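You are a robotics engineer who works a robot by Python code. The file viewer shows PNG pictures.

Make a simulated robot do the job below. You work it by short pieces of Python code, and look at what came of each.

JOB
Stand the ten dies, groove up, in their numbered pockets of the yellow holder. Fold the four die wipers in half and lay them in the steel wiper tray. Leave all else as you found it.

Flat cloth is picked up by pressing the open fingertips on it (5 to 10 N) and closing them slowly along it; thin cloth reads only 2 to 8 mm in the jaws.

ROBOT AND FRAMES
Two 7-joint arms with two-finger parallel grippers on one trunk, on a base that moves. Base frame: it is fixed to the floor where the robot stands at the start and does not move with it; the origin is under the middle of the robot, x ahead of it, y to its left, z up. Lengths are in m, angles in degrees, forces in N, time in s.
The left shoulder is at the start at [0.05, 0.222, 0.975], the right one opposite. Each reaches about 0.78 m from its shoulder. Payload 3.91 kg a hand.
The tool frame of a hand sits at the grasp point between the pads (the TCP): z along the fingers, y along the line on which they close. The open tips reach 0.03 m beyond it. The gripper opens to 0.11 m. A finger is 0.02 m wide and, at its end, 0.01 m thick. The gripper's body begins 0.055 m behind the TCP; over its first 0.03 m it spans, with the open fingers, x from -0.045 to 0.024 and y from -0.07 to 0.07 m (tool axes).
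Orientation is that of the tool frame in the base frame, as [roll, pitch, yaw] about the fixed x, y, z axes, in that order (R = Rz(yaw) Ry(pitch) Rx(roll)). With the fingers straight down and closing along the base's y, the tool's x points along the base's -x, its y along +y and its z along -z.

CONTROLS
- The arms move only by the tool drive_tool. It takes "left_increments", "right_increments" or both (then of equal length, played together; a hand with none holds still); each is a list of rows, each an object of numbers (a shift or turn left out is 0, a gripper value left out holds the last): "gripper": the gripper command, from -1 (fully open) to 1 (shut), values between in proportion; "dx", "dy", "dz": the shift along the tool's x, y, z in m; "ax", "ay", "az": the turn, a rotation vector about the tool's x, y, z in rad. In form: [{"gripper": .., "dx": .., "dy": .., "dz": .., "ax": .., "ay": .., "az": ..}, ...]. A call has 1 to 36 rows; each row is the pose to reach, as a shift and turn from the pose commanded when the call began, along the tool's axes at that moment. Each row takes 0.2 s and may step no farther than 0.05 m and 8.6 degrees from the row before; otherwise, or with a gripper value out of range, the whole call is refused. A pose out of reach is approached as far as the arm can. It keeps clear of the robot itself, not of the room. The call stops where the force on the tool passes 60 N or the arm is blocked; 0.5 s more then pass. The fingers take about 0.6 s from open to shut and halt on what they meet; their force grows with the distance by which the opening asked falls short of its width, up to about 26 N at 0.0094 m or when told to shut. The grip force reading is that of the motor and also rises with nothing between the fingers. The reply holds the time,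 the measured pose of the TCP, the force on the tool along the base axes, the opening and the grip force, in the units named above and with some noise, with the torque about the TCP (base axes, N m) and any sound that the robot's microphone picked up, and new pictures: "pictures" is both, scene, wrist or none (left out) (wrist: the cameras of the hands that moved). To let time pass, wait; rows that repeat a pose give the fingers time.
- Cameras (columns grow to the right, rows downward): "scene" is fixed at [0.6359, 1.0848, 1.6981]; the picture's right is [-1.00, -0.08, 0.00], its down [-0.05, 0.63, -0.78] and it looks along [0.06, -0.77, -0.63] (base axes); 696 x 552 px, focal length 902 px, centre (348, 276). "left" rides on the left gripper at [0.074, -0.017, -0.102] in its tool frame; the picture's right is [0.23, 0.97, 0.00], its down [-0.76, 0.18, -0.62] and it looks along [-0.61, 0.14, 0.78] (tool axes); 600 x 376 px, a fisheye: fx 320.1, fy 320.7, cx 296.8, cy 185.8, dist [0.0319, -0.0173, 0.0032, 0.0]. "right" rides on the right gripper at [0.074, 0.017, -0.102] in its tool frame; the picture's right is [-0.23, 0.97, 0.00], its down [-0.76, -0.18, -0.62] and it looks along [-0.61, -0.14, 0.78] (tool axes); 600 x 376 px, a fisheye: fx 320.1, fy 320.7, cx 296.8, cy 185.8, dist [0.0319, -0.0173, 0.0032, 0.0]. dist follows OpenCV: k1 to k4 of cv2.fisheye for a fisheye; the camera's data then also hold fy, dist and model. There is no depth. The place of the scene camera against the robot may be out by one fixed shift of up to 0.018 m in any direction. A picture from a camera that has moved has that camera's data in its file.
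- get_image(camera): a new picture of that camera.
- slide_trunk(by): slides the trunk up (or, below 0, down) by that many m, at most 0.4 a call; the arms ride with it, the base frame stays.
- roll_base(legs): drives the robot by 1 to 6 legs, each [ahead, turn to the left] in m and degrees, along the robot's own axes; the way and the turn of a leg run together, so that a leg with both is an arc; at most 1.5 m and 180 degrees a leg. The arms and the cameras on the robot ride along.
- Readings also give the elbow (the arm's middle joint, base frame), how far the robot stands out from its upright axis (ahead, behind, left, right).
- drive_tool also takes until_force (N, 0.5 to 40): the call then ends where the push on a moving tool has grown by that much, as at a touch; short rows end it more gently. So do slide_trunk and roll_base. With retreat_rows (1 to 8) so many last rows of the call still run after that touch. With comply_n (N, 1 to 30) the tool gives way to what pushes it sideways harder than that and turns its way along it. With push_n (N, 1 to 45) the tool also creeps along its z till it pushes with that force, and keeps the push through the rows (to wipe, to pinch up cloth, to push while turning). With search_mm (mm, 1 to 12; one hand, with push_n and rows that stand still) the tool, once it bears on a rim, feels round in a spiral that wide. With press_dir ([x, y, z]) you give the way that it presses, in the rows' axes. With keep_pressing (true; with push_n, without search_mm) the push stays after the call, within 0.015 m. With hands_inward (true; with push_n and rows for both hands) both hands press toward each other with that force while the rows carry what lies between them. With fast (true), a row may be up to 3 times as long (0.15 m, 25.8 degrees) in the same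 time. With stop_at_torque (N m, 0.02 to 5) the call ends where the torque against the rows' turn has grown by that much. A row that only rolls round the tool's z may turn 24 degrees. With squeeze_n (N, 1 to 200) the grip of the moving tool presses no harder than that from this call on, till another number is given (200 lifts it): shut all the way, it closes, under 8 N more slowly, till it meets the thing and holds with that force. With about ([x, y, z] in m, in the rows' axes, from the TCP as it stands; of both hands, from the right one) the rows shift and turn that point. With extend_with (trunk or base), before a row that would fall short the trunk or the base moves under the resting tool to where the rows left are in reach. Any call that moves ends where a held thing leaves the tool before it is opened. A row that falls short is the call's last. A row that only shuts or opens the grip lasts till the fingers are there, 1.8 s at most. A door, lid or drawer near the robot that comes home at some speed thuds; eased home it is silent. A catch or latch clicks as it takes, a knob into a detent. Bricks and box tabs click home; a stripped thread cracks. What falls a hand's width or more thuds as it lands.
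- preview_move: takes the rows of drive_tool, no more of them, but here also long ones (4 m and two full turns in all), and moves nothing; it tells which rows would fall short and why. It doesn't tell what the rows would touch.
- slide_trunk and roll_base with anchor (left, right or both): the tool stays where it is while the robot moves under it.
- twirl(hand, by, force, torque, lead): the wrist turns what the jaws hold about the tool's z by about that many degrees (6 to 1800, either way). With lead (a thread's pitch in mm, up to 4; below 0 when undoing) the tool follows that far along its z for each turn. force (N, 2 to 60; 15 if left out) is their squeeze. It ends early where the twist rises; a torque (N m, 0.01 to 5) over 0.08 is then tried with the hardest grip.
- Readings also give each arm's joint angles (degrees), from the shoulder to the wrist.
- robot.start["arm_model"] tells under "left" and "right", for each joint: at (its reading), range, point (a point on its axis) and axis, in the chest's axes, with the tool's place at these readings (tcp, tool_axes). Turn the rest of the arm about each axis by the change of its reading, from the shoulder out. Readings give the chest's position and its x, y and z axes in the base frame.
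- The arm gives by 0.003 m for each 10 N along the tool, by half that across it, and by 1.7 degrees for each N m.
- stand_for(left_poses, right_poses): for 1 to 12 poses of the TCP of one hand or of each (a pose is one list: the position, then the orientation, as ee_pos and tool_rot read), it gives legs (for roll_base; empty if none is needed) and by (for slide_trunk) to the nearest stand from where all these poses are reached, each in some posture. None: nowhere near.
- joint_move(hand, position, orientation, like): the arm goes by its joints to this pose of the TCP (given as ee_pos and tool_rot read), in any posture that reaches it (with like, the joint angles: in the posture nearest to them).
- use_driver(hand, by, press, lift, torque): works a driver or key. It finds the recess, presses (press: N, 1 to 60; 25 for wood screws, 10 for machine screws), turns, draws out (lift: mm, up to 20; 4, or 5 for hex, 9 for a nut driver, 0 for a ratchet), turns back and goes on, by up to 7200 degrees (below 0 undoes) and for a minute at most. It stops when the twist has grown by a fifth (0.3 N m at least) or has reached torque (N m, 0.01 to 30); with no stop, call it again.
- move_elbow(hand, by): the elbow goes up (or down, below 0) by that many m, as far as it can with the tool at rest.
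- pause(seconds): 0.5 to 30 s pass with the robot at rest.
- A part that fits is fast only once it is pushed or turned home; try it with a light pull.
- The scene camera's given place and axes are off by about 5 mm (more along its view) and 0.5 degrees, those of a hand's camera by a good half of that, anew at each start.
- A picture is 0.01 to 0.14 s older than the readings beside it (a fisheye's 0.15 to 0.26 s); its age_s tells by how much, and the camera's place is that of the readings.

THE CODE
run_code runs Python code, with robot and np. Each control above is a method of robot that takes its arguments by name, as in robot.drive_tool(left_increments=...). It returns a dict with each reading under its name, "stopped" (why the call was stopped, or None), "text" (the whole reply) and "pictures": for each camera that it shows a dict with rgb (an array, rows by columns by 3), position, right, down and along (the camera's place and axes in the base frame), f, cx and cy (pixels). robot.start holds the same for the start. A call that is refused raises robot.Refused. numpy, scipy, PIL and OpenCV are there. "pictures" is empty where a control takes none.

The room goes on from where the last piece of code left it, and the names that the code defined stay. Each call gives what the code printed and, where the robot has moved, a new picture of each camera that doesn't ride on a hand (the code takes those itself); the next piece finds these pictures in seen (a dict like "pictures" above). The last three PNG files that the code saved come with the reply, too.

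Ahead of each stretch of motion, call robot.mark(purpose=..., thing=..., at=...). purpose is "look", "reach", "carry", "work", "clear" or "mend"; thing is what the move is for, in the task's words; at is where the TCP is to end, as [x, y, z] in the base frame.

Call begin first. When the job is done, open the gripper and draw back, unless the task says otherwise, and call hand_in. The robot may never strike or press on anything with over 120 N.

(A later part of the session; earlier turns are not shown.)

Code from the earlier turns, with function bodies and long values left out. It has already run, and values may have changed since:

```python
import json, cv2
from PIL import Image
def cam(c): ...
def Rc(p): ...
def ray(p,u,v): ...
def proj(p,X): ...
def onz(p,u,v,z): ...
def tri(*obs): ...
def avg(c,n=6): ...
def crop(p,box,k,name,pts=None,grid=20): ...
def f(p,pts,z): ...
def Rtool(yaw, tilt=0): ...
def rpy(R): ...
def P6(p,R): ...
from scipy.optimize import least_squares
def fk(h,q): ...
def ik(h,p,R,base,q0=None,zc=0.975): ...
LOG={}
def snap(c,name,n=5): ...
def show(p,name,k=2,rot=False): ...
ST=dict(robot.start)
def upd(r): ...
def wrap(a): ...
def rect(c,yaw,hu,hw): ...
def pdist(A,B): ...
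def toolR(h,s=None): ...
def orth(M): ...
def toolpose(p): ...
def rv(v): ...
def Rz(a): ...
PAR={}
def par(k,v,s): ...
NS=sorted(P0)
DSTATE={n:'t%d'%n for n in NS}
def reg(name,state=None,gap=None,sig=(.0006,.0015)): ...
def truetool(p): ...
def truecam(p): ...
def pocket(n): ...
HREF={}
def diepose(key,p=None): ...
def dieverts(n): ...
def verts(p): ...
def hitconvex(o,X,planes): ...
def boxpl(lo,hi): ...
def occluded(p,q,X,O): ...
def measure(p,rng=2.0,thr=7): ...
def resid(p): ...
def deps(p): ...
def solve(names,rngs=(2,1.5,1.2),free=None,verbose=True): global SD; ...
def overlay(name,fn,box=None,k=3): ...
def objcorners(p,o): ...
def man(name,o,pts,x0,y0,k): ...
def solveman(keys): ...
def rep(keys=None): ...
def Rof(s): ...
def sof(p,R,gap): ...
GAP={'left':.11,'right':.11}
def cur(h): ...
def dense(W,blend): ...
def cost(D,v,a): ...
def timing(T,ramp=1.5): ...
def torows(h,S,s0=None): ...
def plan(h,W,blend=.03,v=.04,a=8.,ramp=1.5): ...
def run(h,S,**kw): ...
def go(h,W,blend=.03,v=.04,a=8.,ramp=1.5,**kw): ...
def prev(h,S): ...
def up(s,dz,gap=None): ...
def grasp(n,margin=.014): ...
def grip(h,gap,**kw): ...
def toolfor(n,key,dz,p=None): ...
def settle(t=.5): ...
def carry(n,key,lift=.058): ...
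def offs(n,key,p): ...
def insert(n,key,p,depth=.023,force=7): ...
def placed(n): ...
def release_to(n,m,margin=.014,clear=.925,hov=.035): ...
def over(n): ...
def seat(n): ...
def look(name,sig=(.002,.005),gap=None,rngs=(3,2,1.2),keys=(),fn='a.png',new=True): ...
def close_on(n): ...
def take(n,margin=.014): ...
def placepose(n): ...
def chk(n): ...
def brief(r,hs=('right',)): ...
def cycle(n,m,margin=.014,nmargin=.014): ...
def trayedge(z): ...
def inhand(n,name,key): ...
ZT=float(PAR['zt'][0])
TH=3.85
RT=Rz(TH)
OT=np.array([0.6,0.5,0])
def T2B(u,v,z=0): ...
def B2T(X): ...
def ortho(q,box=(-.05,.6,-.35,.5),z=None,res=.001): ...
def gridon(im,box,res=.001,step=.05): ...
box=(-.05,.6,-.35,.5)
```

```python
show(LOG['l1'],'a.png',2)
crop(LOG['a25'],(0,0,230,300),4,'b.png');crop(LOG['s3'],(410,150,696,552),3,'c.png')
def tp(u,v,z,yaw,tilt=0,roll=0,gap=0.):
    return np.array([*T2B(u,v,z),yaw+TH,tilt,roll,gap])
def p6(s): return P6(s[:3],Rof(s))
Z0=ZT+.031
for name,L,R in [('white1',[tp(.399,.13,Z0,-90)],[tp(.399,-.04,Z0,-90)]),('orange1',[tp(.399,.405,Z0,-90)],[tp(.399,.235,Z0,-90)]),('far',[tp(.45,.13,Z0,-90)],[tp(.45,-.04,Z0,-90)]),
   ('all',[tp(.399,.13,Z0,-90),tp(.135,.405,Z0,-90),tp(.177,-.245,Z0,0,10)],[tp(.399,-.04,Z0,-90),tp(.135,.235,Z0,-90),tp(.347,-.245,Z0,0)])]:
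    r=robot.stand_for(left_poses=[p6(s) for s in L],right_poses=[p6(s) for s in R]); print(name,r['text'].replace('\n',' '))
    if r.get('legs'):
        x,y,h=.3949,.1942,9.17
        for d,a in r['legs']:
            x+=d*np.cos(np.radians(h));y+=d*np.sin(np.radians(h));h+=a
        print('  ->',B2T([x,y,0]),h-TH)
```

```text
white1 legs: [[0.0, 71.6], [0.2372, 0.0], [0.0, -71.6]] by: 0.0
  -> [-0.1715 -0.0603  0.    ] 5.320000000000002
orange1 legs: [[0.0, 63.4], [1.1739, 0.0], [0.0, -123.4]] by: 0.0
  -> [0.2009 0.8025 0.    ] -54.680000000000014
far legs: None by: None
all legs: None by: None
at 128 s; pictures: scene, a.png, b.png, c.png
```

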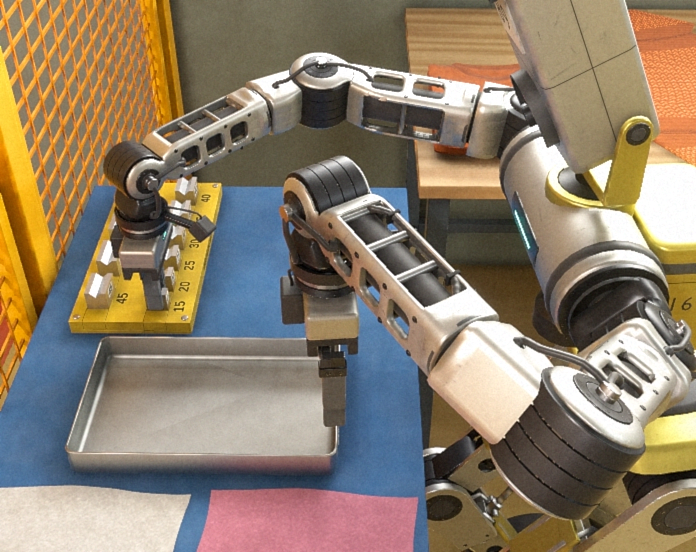

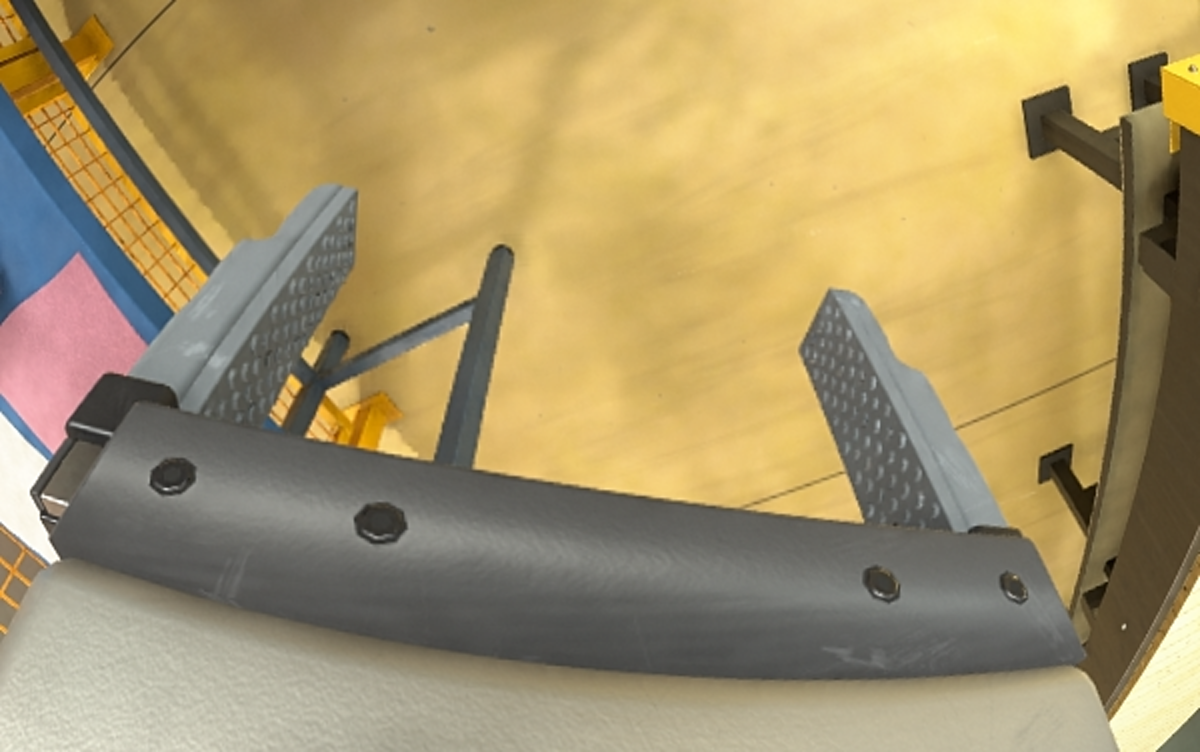

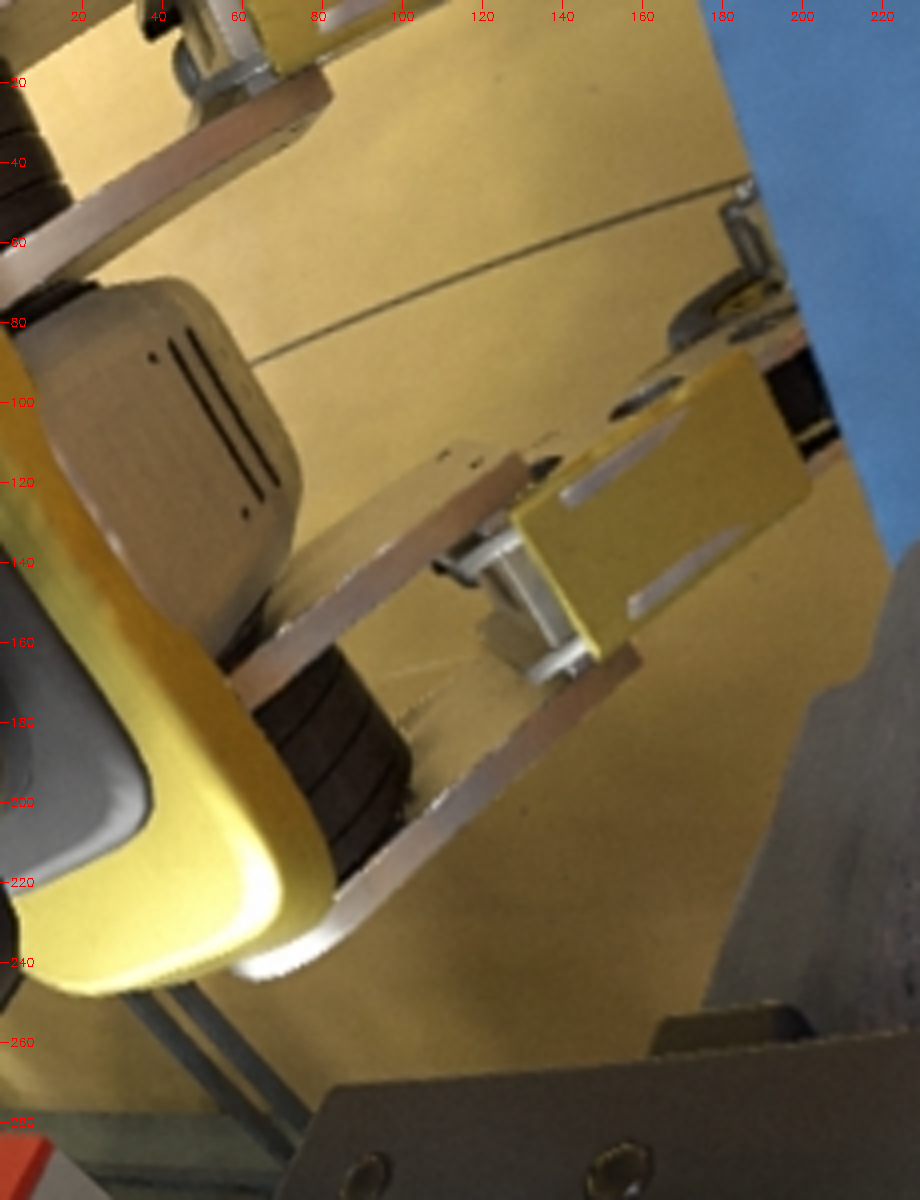

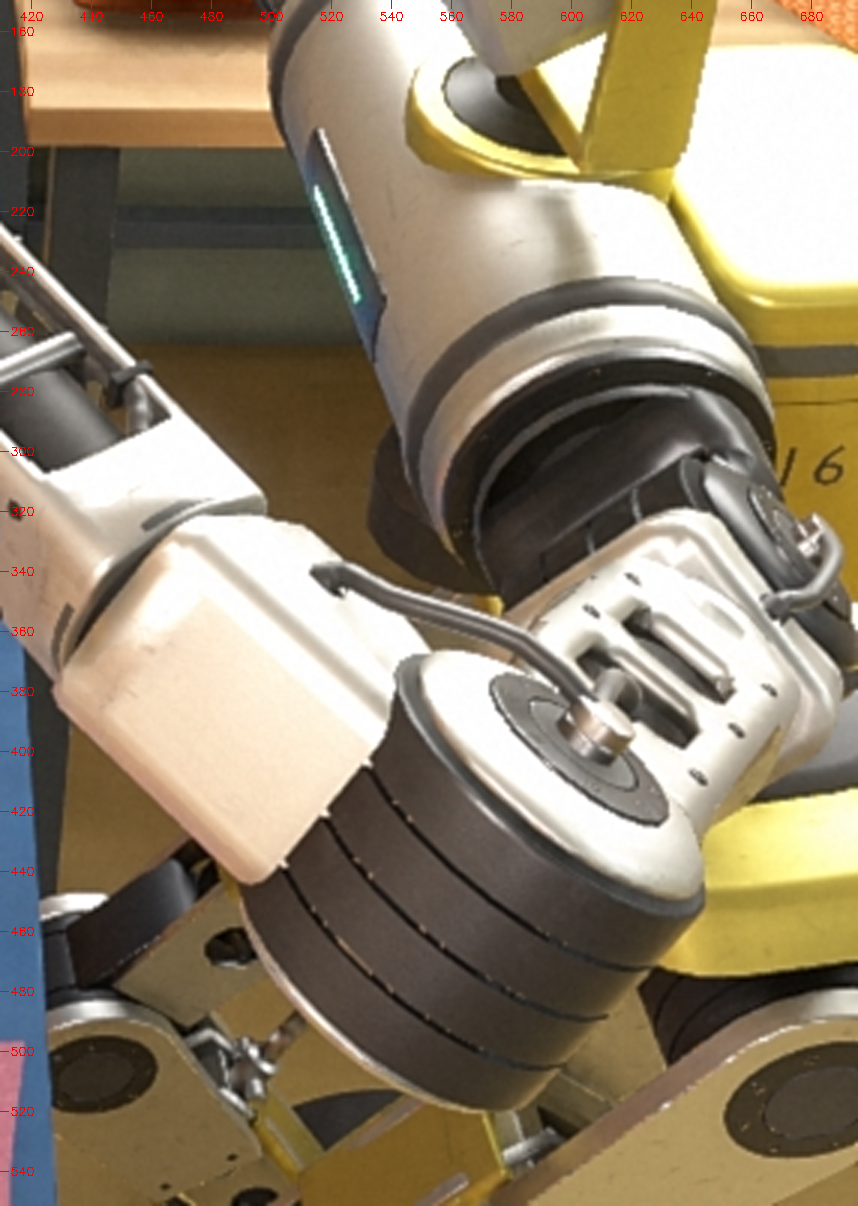

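```python
reg('l1',gap=.11);q=truecam(LOG['l1'])
print('machine feet',onz(q,522,60,0),onz(q,528,232,0),[onz(q,562,58,z).round(2) for z in(.4,.6,.8)],[onz(q,581,35,z).round(2) for z in(.6,.8,.9)])
def basenow():
    c=np.array(ST['chest position']);A=np.array(ST['chest axes']); return c,np.degrees(np.arctan2(A[0][1],A[0][0]))
def virt(s,b,dz=0):
    c,h=basenow(); bp=T2B(b[0],b[1],c[2]+dz); d=h-(b[2]+TH)
    s=s.copy(); s[:3]=c+Rz(d)@(s[:3]-bp); s[3]+=d; return s
def prev2(L,R):
    return robot.preview_move(left_increments=torows('left',L),right_increments=torows('right',R))['text']
def pair(u,v,z,ang,d=.17,tl=0,tr=0,roll=0,gap=0.):
    # ang -90: side by side (left hand on the left); ang 0: left near, right far. z: fingertip height over the table
    f=Rz(ang)[:,0]; out=[]
    for sg,t in((-1,tl),(1,tr)):
        s=tp(u+sg*f[0]*d/2,v+sg*f[1]*d/2,ZT+z,ang,t,roll,gap); s[:3]-=.029*Rof(s)[:,2]; out.append(s)
    return out
def test(b,seq,dz=.04):
    L=[virt(p[0],b,dz) for p in seq];R=[virt(p[1],b,dz) for p in seq]
    return prev2([up(cur('left'),0)]+L,[up(cur('right'),.1)]+R)
for b in [(-.18,-.03,0),(-.175,0.0,0),(-.175,0.0,5)]:
    tray=[pair(.262,-.07,.18,0,tl=8),pair(.262,-.14,.12,0,tl=8),pair(.262,-.245,.01,0,tl=8),pair(.262,-.245,.08,0,tl=8)]
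    print(b)
    for nm,(u,v) in dict(pink=(.135,.045),yellow=(.135,.319),white=(.399,.046)).items():
        seq=[pair(u,v,.08,-90,tl=5,tr=-5),pair(u,v,0,-90,tl=5,tr=-5),pair(u,v,.15,-90,tl=5,tr=-5)]+tray
        print(' ',nm,test(b,seq)[:600])
```

```text
machine feet [-0.5594  1.0285  0.    ] [-0.6573  2.2162  0.    ] [array([-0.45,  0.85,  0.4 ]), array([-0.27,  0.74,  0.6 ]), array([-0.1 ,  0.63,  0.8 ])] [array([-0.34,  0.7 ,  0.6 ]), array([-0.14,  0.6 ,  0.8 ]), array([-0.04,  0.55,  0.9 ])]
(-0.18, -0.03, 0)
  pink left hand would fall short: row 7, 8 (row 7: joint 2 at its end (1 is at the shoulder); short by 0.017 m and 0.0 degrees; no clear posture reaches the last pose from here; it does with the tool turned by [-15.0, -2.0, -2.0] degrees about the base axes; with extend_with the robot looks for a place from which the rows are in reach)
  yellow left hand would fall short: row 7, 8 (row 7: joint 2 at its end (1 is at the shoulder); short by 0.017 m and 0.0 degrees; no clear posture reaches the last pose from here; it does with the tool turned by [-15.0, -2.0, -2.0] degrees about the base axes; with extend_with the robot looks for a place from which the rows are in reach)
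right hand would fall short: row 2, 3, 4, 5 (row 2: joint 2 at its end (1 is at the shoulder); short by 0.053 m and 9.0 degrees; another posture of the arm reaches the last pose; with extend_with the robot looks for a place from which the rows are in reach)
  white left hand would fall short: row 7, 8 (row 7: joint 2 at its end (1 is at the shoulder); short by 0.017 m and 0.0 degrees; no clear posture reaches the last pose from here; it does with the tool turned by [-15.0, -2.0, -2.0] degrees about the base axes; with extend_with the robot looks for a place from which the rows are in reach)
(-0.175, 0.0, 0)
  pink left hand would fall short: row 7, 8 (row 7: joint 2 at its end (1 is at the shoulder); short by 0.06 m and 0.0 degrees; no clear posture reaches the last pose from here; it does with the tool turned by [-15.0, -2.0, -2.0] degrees about the base axes; with extend_with the robot looks for a place from which the rows are in reach)
  yellow left hand would fall short: row 7, 8 (row 7: joint 2 at its end (1 is at the shoulder); short by 0.06 m and 0.0 degrees; no clear posture reaches the last pose from here; it does with the tool turned by [-15.0, -2.0, -2.0] degrees about the base axes; with extend_with the robot looks for a place from which the rows are in reach)
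right hand would fall short: row 2, 3, 4 (row 2: joint 2 at its end (1 is at the shoulder); short by 0.014 m and 2.0 degrees; another posture of the arm reaches the last pose; with extend_with the robot looks for a place from which the rows are in reach)
  white left hand would fall short: row 7, 8 (row 7: joint 2 at its end (1 is at the shoulder); short by 0.06 m and 0.0 degrees; no clear posture reaches the last pose from here; it does with the tool turned by [-15.0, -2.0, -2.0] degrees about the base axes; with extend_with the robot looks for a place from which the rows are in reach)
(-0.175, 0.0, 5)
  pink left hand would fall short: row 7, 8 (row 7: joint 2 at its end (1 is at the shoulder); short by 0.1 m and 0.0 degrees; no clear posture reaches the last pose from here; it does with the tool turned by [-30.0, -2.0, -4.0] degrees about the base axes; with extend_with the robot looks for a place from which the rows are in reach)
  yellow left hand would fall short: row 7, 8 (row 7: joint 2 at its end (1 is at the shoulder); short by 0.097 m and 0.0 degrees; no clear posture reaches the last pose from here; it does with the tool turned by [-30.0, -2.0, -4.0] degrees about the base axes; with extend_with the robot looks for a place from which the rows are in reach)
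  white left hand would fall short: row 7, 8 (row 7: joint 2 at its end (1 is at the shoulder); short by 0.1 m and 0.0 degrees; no clear posture reaches the last pose from here; it does with the tool turned by [-30.0, -2.0, -4.0] degrees about the base axes; with extend_with the robot looks for a place from which the rows are in reach)
at 128 s; pictures: scene
```

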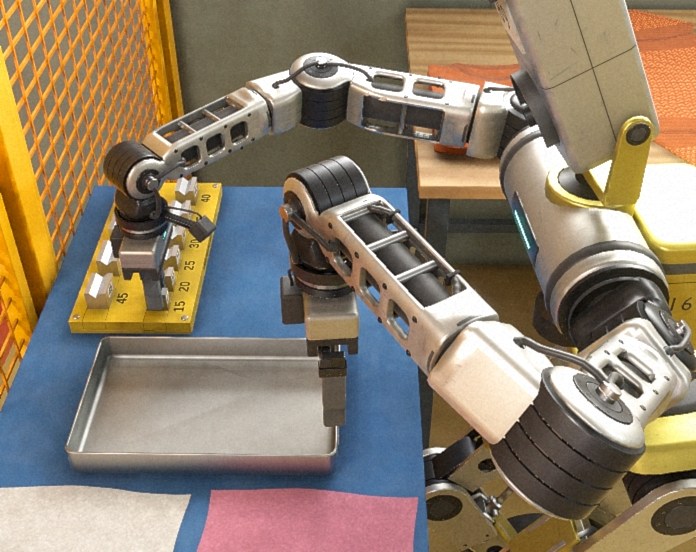

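```python
def short(t): return 'OK' if 'every row' in t and 'fall short' not in t else ' | '.join(l[:130] for l in t.split('\n'))
U0,V0=-.178,-.03
for h in (-4,-8,-12):
    b=(U0,V0,h)
    tray=[pair(.262,-.07,.18,0,tl=8),pair(.262,-.14,.12,0,tl=8),pair(.262,-.255,.01,0,tl=8),pair(.262,-.255,.10,0,tl=8)]
    u,v=.135,.045
    print(h,'pink+tray',short(test(b,[pair(u,v,.08,-90,tl=5,tr=-5),pair(u,v,0,-90,tl=5,tr=-5),pair(u,v,.15,-90,tl=5,tr=-5),pair(.2,0,.18,-45,tl=5,tr=-5)]+tray)))
for h in (0,4,8):
    u,v=.399,.046
    print(h,'white',short(test((U0,V0,h),[pair(u,v,.08,-90,tl=5,tr=-5),pair(u,v,0,-90,tl=5,tr=-5),pair(u-.03,v,.15,-90,tl=5,tr=-5)])))
for h in (12,18,25):
    u,v=.135,.319
    print(h,'yellow',short(test((U0,V0,h),[pair(u,v,.08,-90,tl=5,tr=-5),pair(u,v,0,-90,tl=5,tr=-5),pair(u,v,.15,-90,tl=5,tr=-5)])))
    print(h,'drag',short(robot.preview_move(left_increments=torows('left',[virt(tp(uu,.32,ZT+.031+z,0),(U0,V0,h),.04) for uu,z in[(.32,.06),(.32,0),(.2,0),(.06,0)]]))['text']))
```

```text
-4 pink+tray OK
-8 pink+tray OK
-12 pink+tray OK
0 white OK
4 white OK
8 white OK
12 yellow OK
12 drag OK
18 yellow OK
18 drag OK
25 yellow OK
25 drag OK
at 128 s; pictures: scene
```

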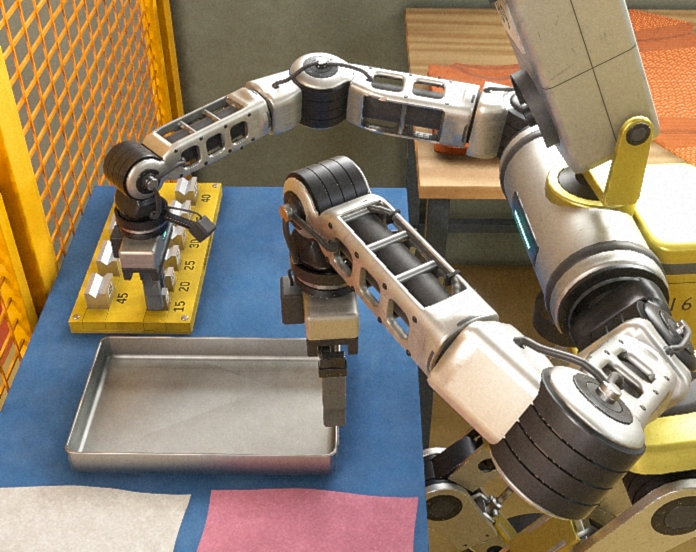

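```python
crop(LOG['s1'],(430,150,696,552),3,'a.png');crop(LOG['s2'],(430,150,696,552),3,'b.png')
sc=snap('scene','tmp2');crop(sc,(410,150,696,552),3,'c.png')
for v0,h in ((-.03,-3),(-.04,-2),(-.04,-3)):
    b=(U0,v0,h);u,v=.399,.046
    tray=[pair(.262,-.07,.18,0,tl=8),pair(.262,-.14,.12,0,tl=8),pair(.262,-.255,.01,0,tl=8),pair(.262,-.255,.10,0,tl=8)]
    print(v0,h,short(test(b,[pair(u,v,.08,-90,tl=5,tr=-10),pair(u,v,0,-90,tl=5,tr=-10),pair(u-.03,v,.15,-90,tl=5,tr=-10)]+tray)))
```

```text
-0.03 -3 left hand would fall short: row 7, 8 (row 7: joint 2 at its end (1 is at the shoulder); short by 0.007 m and 0.0 degrees; no clear
-0.04 -2 OK
-0.04 -3 OK
at 128 s; pictures: scene, a.png, b.png, c.png
```

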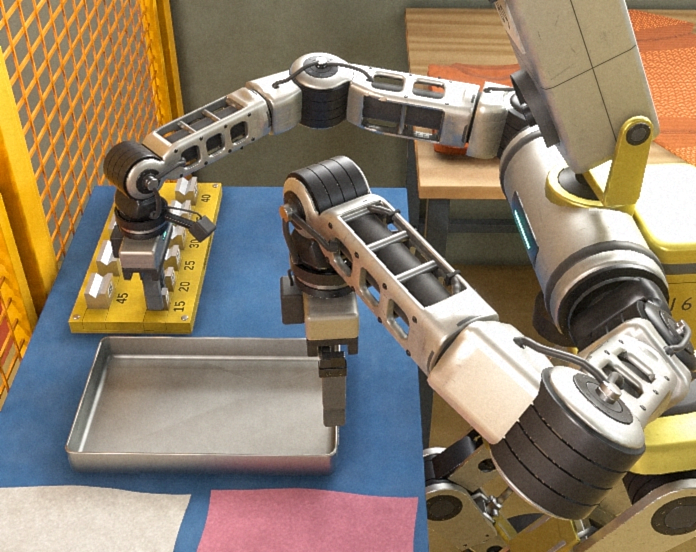

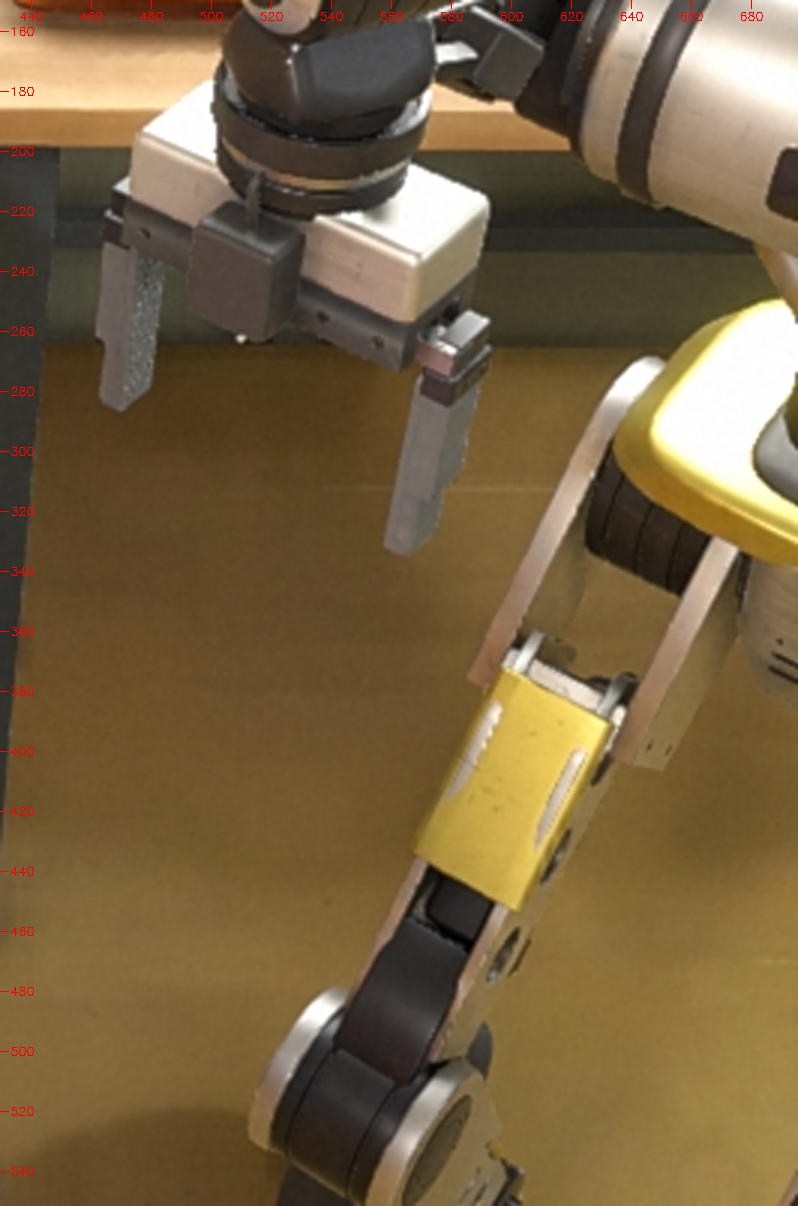

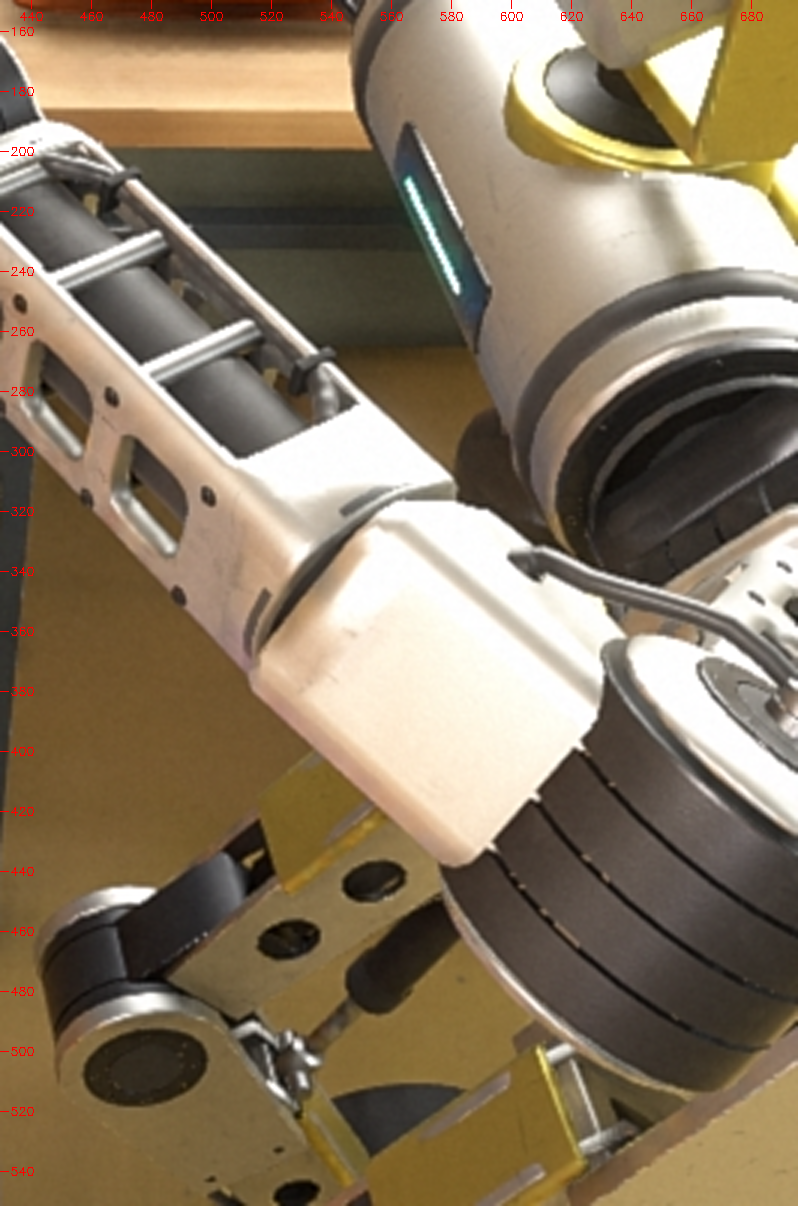

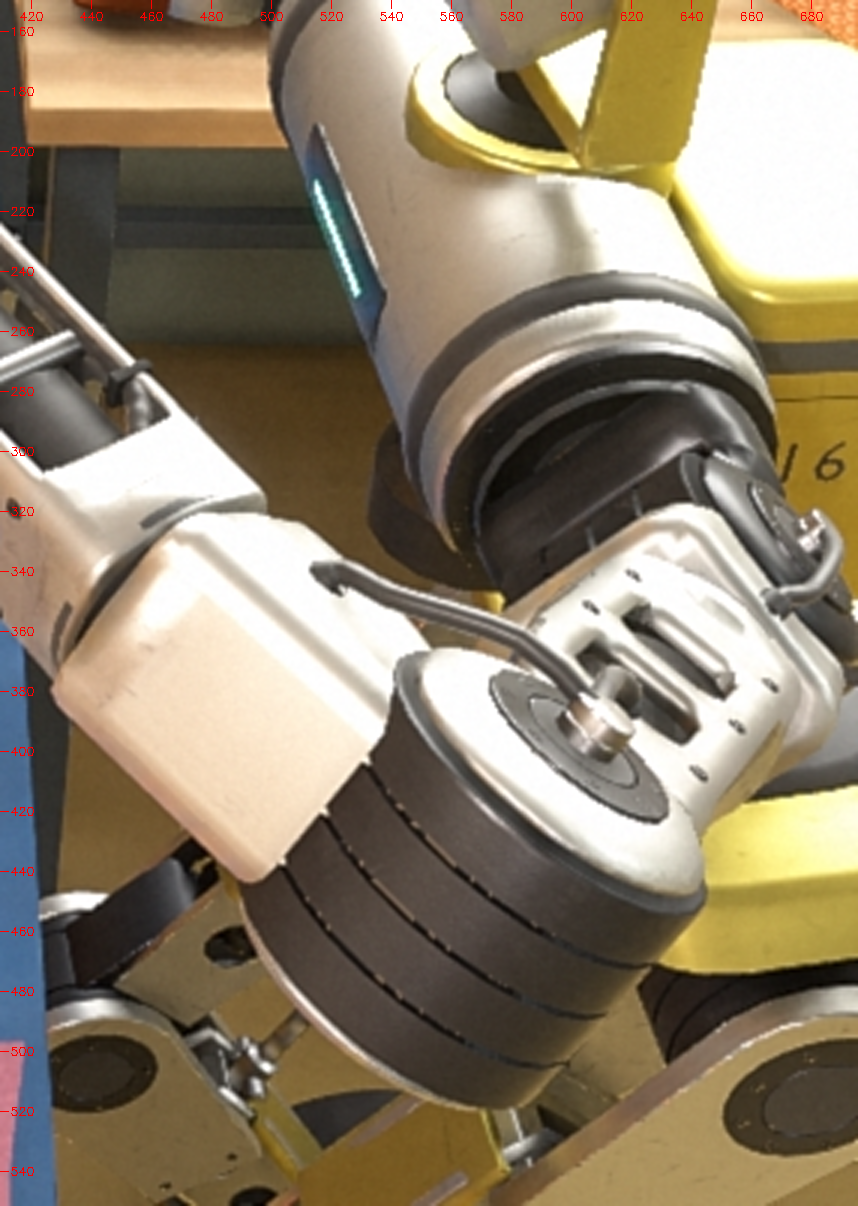

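```python
def inchest(q,c,h):
    q=dict(q); R=Rz(h).T; q['position']=R@(q['position']-np.array([c[0],c[1],0]))
    for k in('right','down','along'): q[k]=R@q[k]
    return q
qs=truecam(LOG['s0'])
Q1=inchest(qs,(.1899,.0965),53.73);Q2=inchest(qs,(.3329,.1841),9.17);Q3=inchest(qs,(.3949,.1942),9.17);QA=inchest(truecam(LOG['a25']),(.3949,.1942),9.17)
print('right knee inner',tri((Q1,575,534),(Q2,478,505),(Q3,444,508)))
print('cover top outer',tri((Q1,598.5,372),(QA,149,163)),'cover low inner',tri((Q1,601,452),(Q2,524.5,446.5),(QA,187,87)))
print('outer plate front',tri((Q1,587,375),(QA,159.5,165)))
print('outer plate top',tri((Q1,646,269),(QA,62,244)))
print('pelvis corner',tri((Q1,637,300),(QA,80,218)), 'top', tri((Q1,649,294),(QA,65,223)))
for y in(.17,.19,.21):
    o,d=ray(Q3,675,521);print('left hip',o+d*(y-o[1])/d[1])
    o,d=ray(Q3,660,473);print('  pelvis low left',o+d*(y-.02-o[1])/d[1])
```

```text
right knee inner (array([ 0.1536, -0.0759,  0.4207]), [0.0014299498440659946, 0.0023075100174242535, 0.002697235972972814])
cover top outer (array([ 0.0229, -0.1484,  0.6462]), [0.0005591881644544006, 0.0005591881644543672]) cover low inner (array([ 0.0903, -0.0878,  0.5546]), [0.002558504676045437, 0.0008583956025186958, 0.0018628077702230283])
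outer plate front (array([ 0.0272, -0.1641,  0.6321]), [0.0006043804426098838, 0.0006043804426098579])
outer plate top (array([-0.1153, -0.165 ,  0.7653]), [0.002871180407990394, 0.002871180407990281])
pelvis corner (array([-0.0735, -0.1505,  0.7352]), [0.000657800772637867, 0.0006578007726378843]) top (array([-0.0607, -0.1297,  0.7687]), [0.0004850208603817045, 0.0004850208603816533])
left hip [-0.0921  0.17    0.7013]
  pelvis low left [-0.0625  0.15    0.7768]
left hip [-0.0779  0.19    0.7309]
  pelvis low left [-0.0495  0.17    0.8033]
left hip [-0.0636  0.21    0.7604]
  pelvis low left [-0.0365  0.19    0.8297]
at 128 s; pictures: none, as the robot has not moved
```

```python
def dense2(WL,WR,blend):
    DL=[np.array(w,float) for w in WL];DR=[np.array(w,float) for w in WR]
    W=[np.r_[a,b] for a,b in zip(DL,DR)]; out=[W[0]]
    ln=lambda d:max(np.linalg.norm(d[:3]),np.linalg.norm(d[7:10]))+1e-9
    def line(a,b):
        for t in np.linspace(0,1,41)[1:]: out.append(a+(b-a)*t)
    a=W[0]
    for i in range(1,len(W)-1):
        bl=blend[i-1] if np.ndim(blend) else blend
        f0=min(bl/ln(W[i]-W[i-1]),.5 if i>1 else .9);f1=min(bl/ln(W[i+1]-W[i]),.5 if i<len(W)-2 else .9)
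        p=W[i]+(W[i-1]-W[i])*f0;q=W[i]+(W[i+1]-W[i])*f1
        line(a,p)
        for t in np.linspace(0,1,41)[1:]: out.append((1-t)**2*p+2*t*(1-t)*W[i]+t*t*q)
        a=q
    line(a,W[-1]); return np.array(out)
def plan2(seq,blend=.03,v=.04,a=8.,ramp=1.5):
    l0,r0=cur('left'),cur('right'); l0[3]=seq[0][0][3]+wrap(l0[3]-seq[0][0][3]); r0[3]=seq[0][1][3]+wrap(r0[3]-seq[0][1][3])
    D=dense2([l0]+[p[0] for p in seq],[r0]+[p[1] for p in seq],blend)
    c=np.r_[0,np.cumsum(np.maximum(cost(D[:,:7],v,a),cost(D[:,7:],v,a)))]
    ts=timing(c[-1],ramp); S=np.array([np.interp(ts,c,D[:,k]) for k in range(14)]).T; return S[:,:7],S[:,7:]
def run2(L,R,check=True,**kw):
    if check:
        t=prev2(L,R)
        if short(t)!='OK': print('NOT RUN',t); return None
    r=upd(robot.drive_tool(left_increments=torows('left',L),right_increments=torows('right',R),**kw))
    GAP['left']=float(L[-1][6]);GAP['right']=float(R[-1][6]); brief(r,('left','right')); return r
B1=(-.178,-.042,-2.5)
G0=.045
hov=[virt(s,B1) for s in pair(.135,.045,.12,-90,tl=5,tr=-5,gap=G0)]
print(hov)
robot.mark(purpose='clear',thing='die 15',at=hov[1][:3].tolist())
grip('right',.024);placed(15)
l0=cur('left')
L,R=plan2([[l0+(hov[0]-l0)*.1,up(cur('right'),.065)],hov],blend=.025)
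print(len(L));run2(L,R)
snap('scene','s5');p=reg('s5');overlay('s5','a.png',(60,160,240,340),6)
solve(['s5'],(2,1.2),free=lambda k:k[0]=='p' and k[1].isdigit())
for n in NS: print(n,((PAR['p%d'%n][:2]-pocket(n)[:2])*1000).round(1),round(PAR['p%d'%n][2]-90-PAR['hold'][2],1),round(PAR['p%d'%n][3]*1000,1))
```

```text
[array([  0.6662,   0.4284,   0.9713, -78.3335,   5.    ,   0.    ,   0.045 ]), array([  0.7016,   0.257 ,   0.9713, -78.3335,  -5.    ,   0.    ,   0.045 ])]
t 129.0 r [ 0.9876  0.1444  0.8802  3.7     0.2    -0.3   ] F [1.1, 0.3, 0.6] gap 0.0238 0.2 q [97, 19, -102, 57, -79, 86, -137] cz 1.0567
14
t 132.1 l [  0.6658   0.4283   0.9709 -78.3      5.1     -0.    ] F [1.0, 0.3, 1.9] gap 0.0468 0.1 q [120, 60, -98, 132, 114, -88, -16] cz 1.056
t 132.1 r [  0.7015   0.2573   0.9712 -78.3     -5.       0.1   ] F [2.0, -0.5, -0.6] gap 0.0442 0.0 q [120, 17, -98, 113, -63, 75, -1] cz 1.056
{'s5': (471, 0.11)}
15 [ 0.1 -0.1] -0.1 6.4
20 [-0.4 -0.3] -0.0 6.2
25 [ 0.1 -0.1] 0.2 6.4
30 [ 0.1 -0.1] 0.3 6.1
35 [ 0.1 -0.1] 0.6 6.0
40 [ 0.1 -0.2] 0.1 6.1
45 [ 0.1 -0.5] -0.0 5.7
50 [ 0.2 -0.1] 0.2 6.1
55 [-0.1 -0.2] 0.3 6.0
60 [-0.  -0.3] 0.2 6.0
at 132 s; pictures: scene, a.png
```

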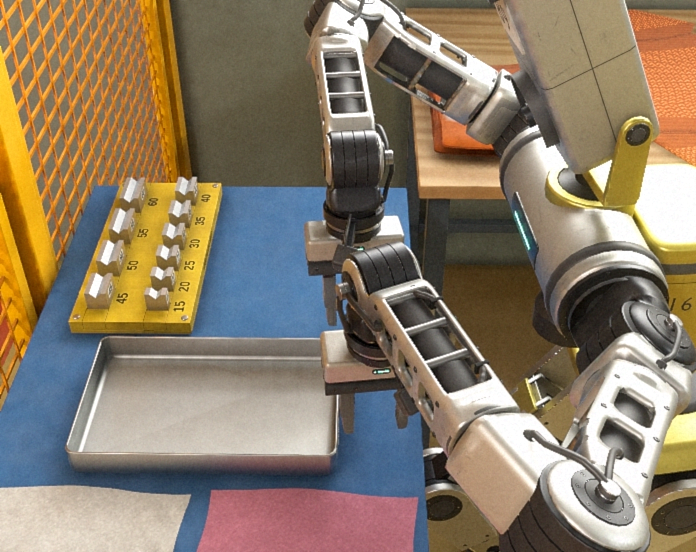

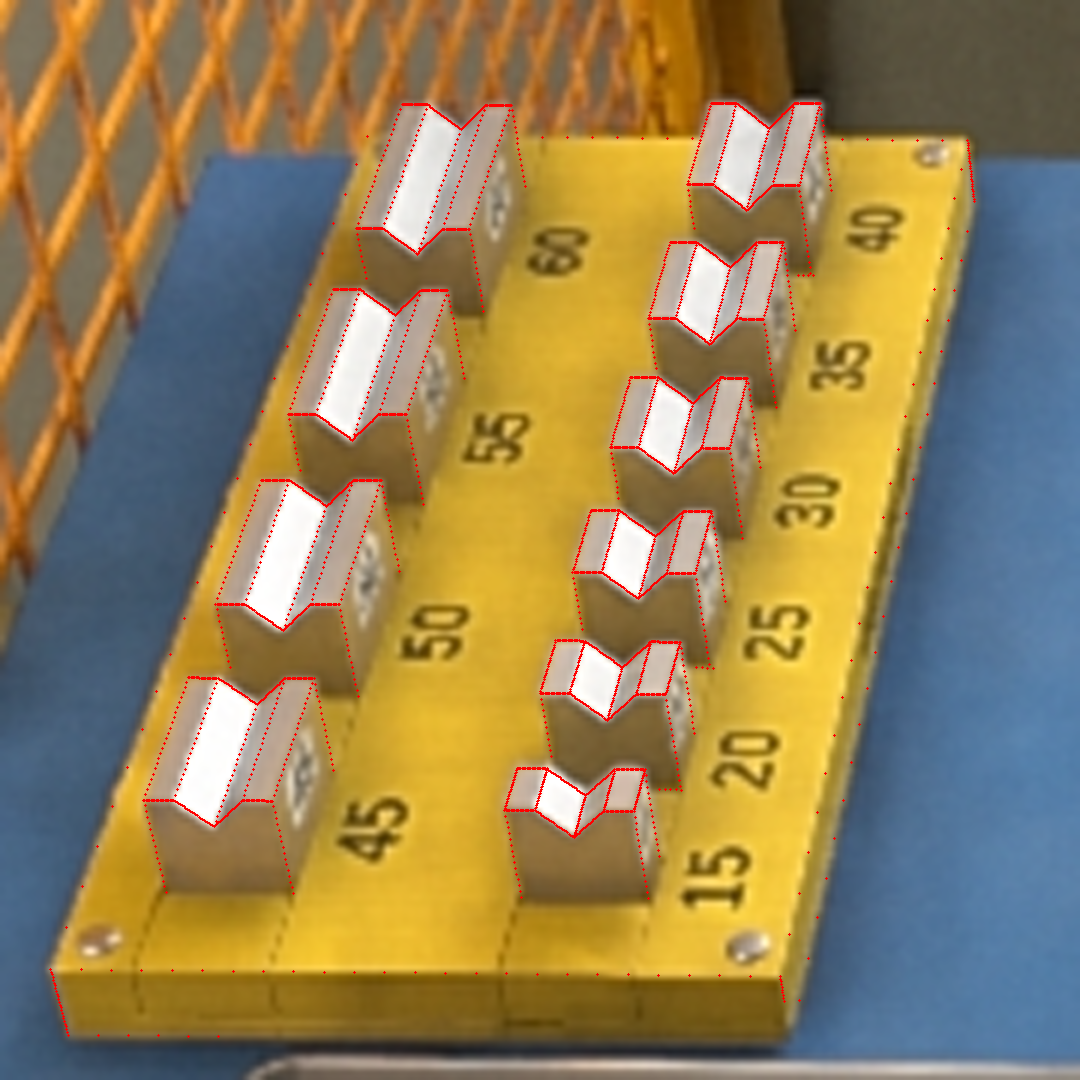

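```python
def sim(legs,s):
    x,y,h=s
    for d,a in legs:
        for _ in range(100):
            h+=a/200;x+=d/100*np.cos(np.radians(h));y+=d/100*np.sin(np.radians(h));h+=a/200
    return np.array([x,y,h])
def baseT():
    c,h=basenow(); t=B2T([c[0],c[1],0]); return np.array([t[0],t[1],h-TH])
s0=baseT()
mk=lambda x:[[0.,float(x[0])],[float(x[1]),0.],[.065,float(B1[2]-s0[2]-x[0])]]
x=least_squares(lambda x:(sim(mk(x),s0)[:2]-B1[:2])*100,[82,.2]).x;legs=mk(x);print(s0,legs,sim(legs,s0))
robot.mark(purpose='reach',thing='pink die wiper',at=pair(.135,.045,.16,-90,tl=5,tr=-5)[1][:3].tolist())
r=upd(robot.roll_base(legs=legs));brief(r,('left','right'));print(baseT())
if not r['stopped']:
    r=upd(robot.slide_trunk(by=.04));brief(r,('left','right'))
    snap('left','l6');snap('right','r6');reg('l6',gap=G0);reg('r6',gap=G0)
    show(LOG['l6'],'a.png');show(LOG['r6'],'b.png')
    box=(-.05,.6,-.35,.5)
    Image.fromarray(np.hstack([gridon(ortho(truecam(LOG[n]),box)[0],box) for n in('l6','r6')])).save('c.png')
```

```text
[-0.2251 -0.2913  5.3165] [[0.0, 83.45403679783854], [0.20950313949501834, 0.0], [0.065, -91.27058070826419]] [-0.178 -0.042 -2.5  ]
t 141.1 l [  0.7111   0.6573   0.9711 -83.       5.1     -0.1   ] F [1.6, -0.6, 2.2] gap 0.0468 0.1 q [120, 60, -98, 132, 114, -89, -16] cz 1.056
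t 141.1 r [  0.7331   0.4839   0.9715 -83.4     -5.      -0.2   ] F [1.4, 0.0, -0.8] gap 0.0442 0.0 q [120, 17, -98, 112, -62, 76, -1] cz 1.056
[-0.1817 -0.0408  0.4626]
t 142.3 l [  0.711    0.6573   1.0105 -83.       5.1     -0.1   ] F [0.1, 1.1, 0.7] gap 0.0468 0.1 q [120, 60, -99, 132, 114, -88, -16] cz 1.0953
t 142.3 r [  0.7331   0.4838   1.0113 -83.4     -5.      -0.3   ] F [1.2, -0.8, -1.2] gap 0.0442 0.0 q [120, 17, -98, 112, -62, 76, -1] cz 1.0953
at 142 s; pictures: scene, a.png, b.png, c.png
```

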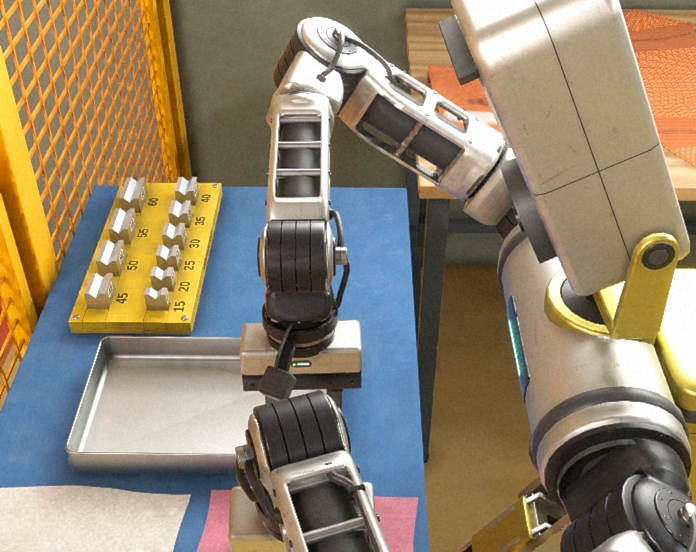

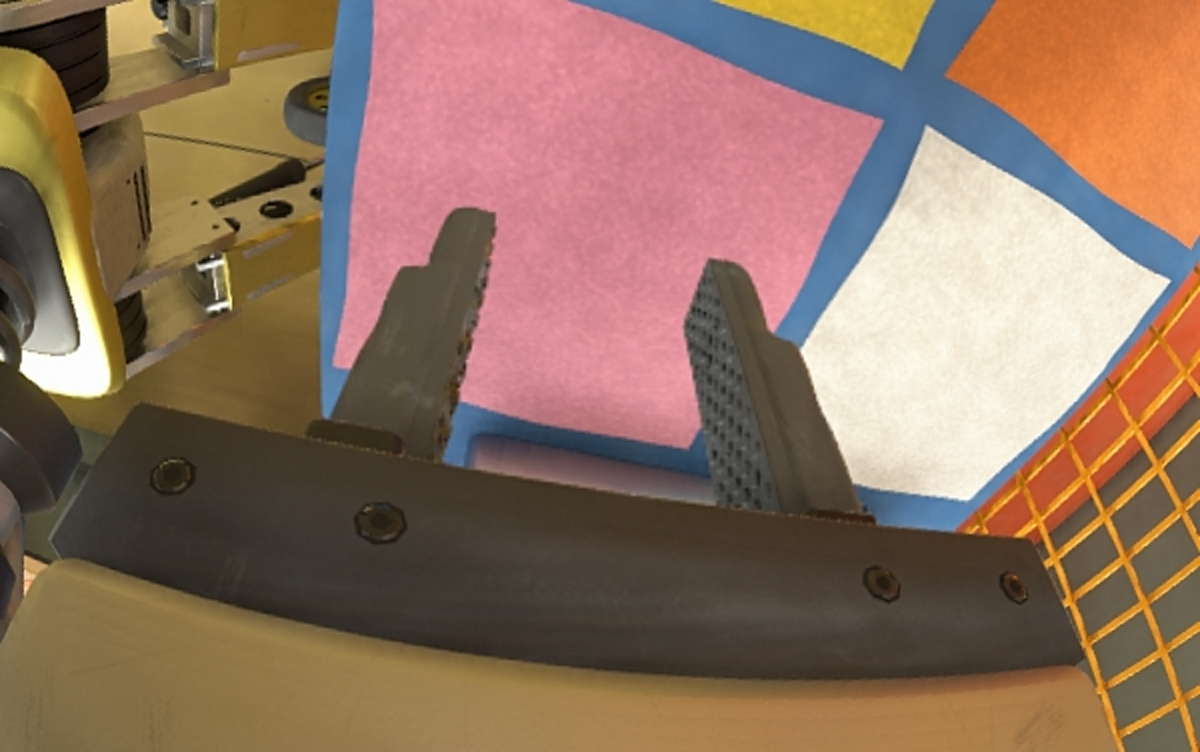

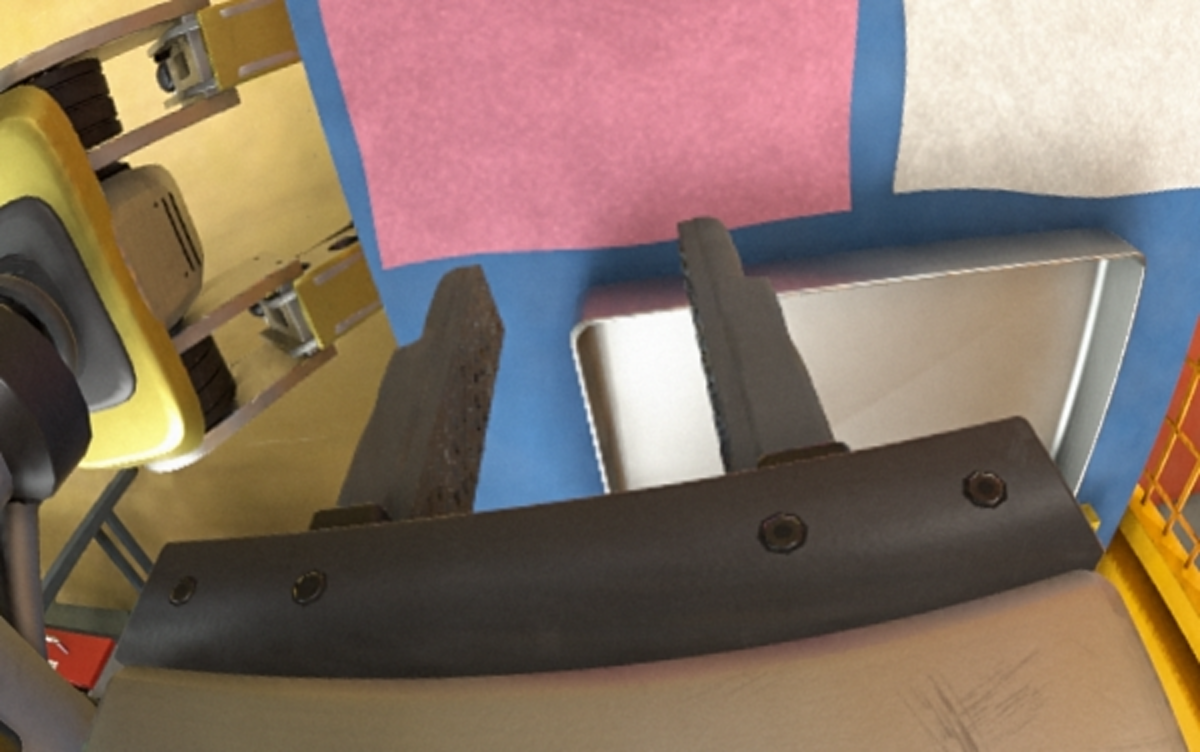

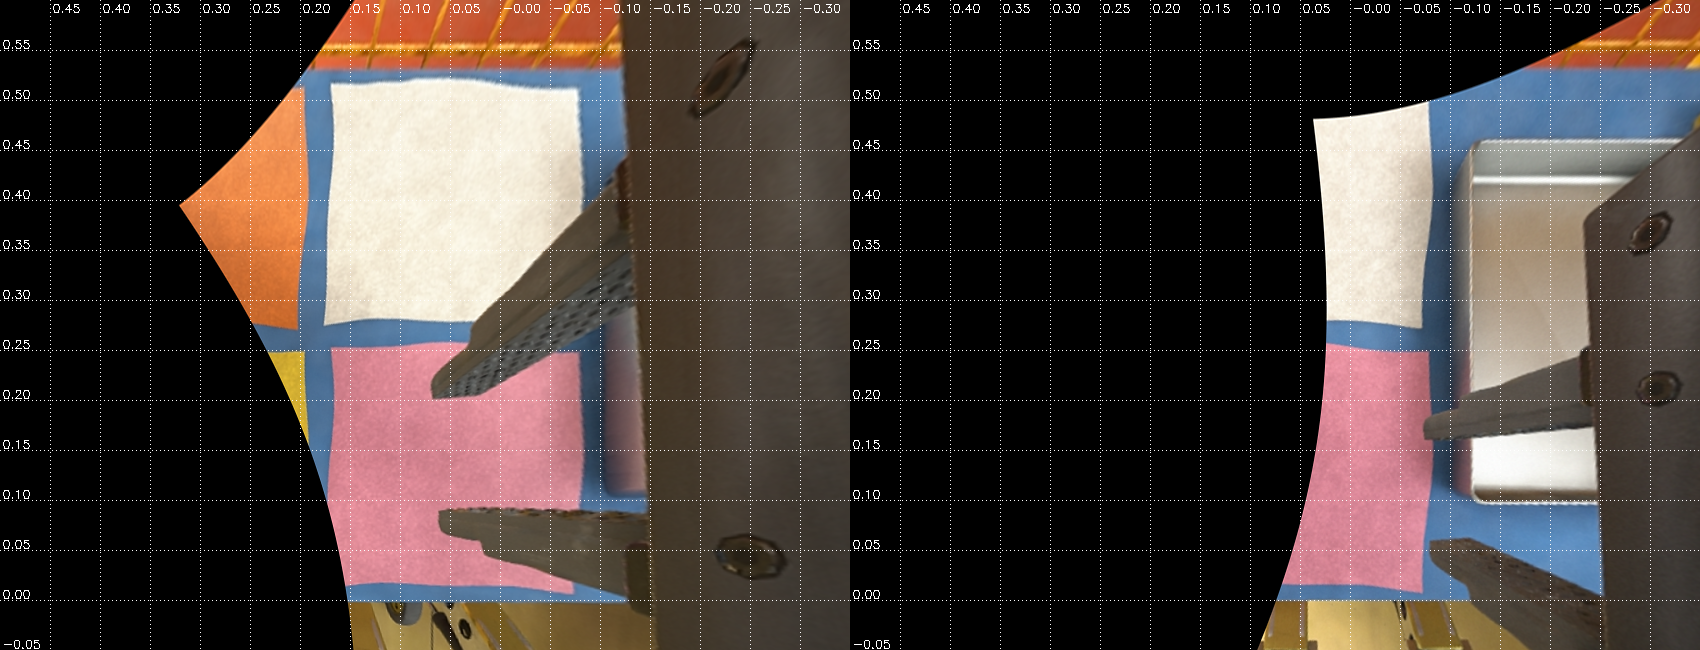

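```python
def mid(p): return ((p[0][:3]+p[1][:3])/2).tolist()
u,v=.134,.0455
tray=[pair(.2,0,.17,-45,tl=5,tr=-5),pair(.262,-.07,.17,0,tl=8),pair(.262,-.14,.11,0,tl=8),pair(.262,-.245,.01,0,tl=8),pair(.262,-.245,.10,0,tl=8)]
seq=[pair(u,v,0,-90,tl=5,tr=-5),pair(u,v,.15,-90,tl=5,tr=-5)]+tray
print(prev2([p[0] for p in seq],[p[1] for p in seq]))
def pinch(hs=('left','right'),g0=G0,push=7,nh=5,nc=8):
    rows=[dict(gripper=float(1-2*g0/.11))]*nh+[dict(gripper=float(1-2*g/.11)) for g in np.linspace(g0,0,nc+1)[1:]]+[dict(gripper=1.)]*2
    r=upd(robot.drive_tool(**{h+'_increments':rows for h in hs},push_n=push))
    for h in hs: GAP[h]=0.
    brief(r,hs); return r
pp=pair(u,v,.005,-90,tl=5,tr=-5,gap=G0)
robot.mark(purpose='reach',thing='pink die wiper',at=pp[1][:3].tolist())
L,R=plan2([[up(pp[0],.03),up(pp[1],.03)],pp],blend=.02,v=.035)
r=run2(L,R)
if r and not r['stopped']:
    snap('left','l7');show(LOG['l7'],'c.png',1)
    robot.mark(purpose='work',thing='pink die wiper',at=pp[1][:3].tolist())
    pinch()
    snap('left','l8');snap('right','r8');show(LOG['l8'],'a.png');show(LOG['r8'],'b.png')
```

```text
left hand would fall short: row 6, 7 (row 6: joint 2 at its end (1 is at the shoulder); short by 0.005 m and 0.0 degrees; no clear posture reaches the last pose from here; with extend_with the robot looks for a place from which the rows are in reach)
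t 144.1 l [  0.7249   0.6417   0.8566 -86.1      4.9      0.2   ] F [2.2, 0.2, 0.6] gap 0.0468 0.1 q [99, 55, -112, 132, 85, -71, -14] cz 1.0959
t 144.1 r [  0.7367   0.467    0.8563 -85.9     -4.9     -0.2   ] F [1.4, 1.5, 1.3] gap 0.0442 0.1 q [106, 15, -115, 118, -86, 59, 9] cz 1.0959
t 153.7 l [  0.7234   0.6405   0.8518 -86.1      4.9     -0.2   ] F [-1.7, -0.1, 7.1] gap 0.0018 26.1 q [98, 54, -112, 132, 85, -71, -13] cz 1.0959
t 153.7 r [  0.7362   0.4677   0.8519 -86.2     -5.       0.2   ] F [1.2, -1.5, 6.9] gap 0.0086 6.8 q [106, 14, -116, 117, -87, 59, 10] cz 1.0959
at 154 s; pictures: scene, c.png, a.png, b.png
```

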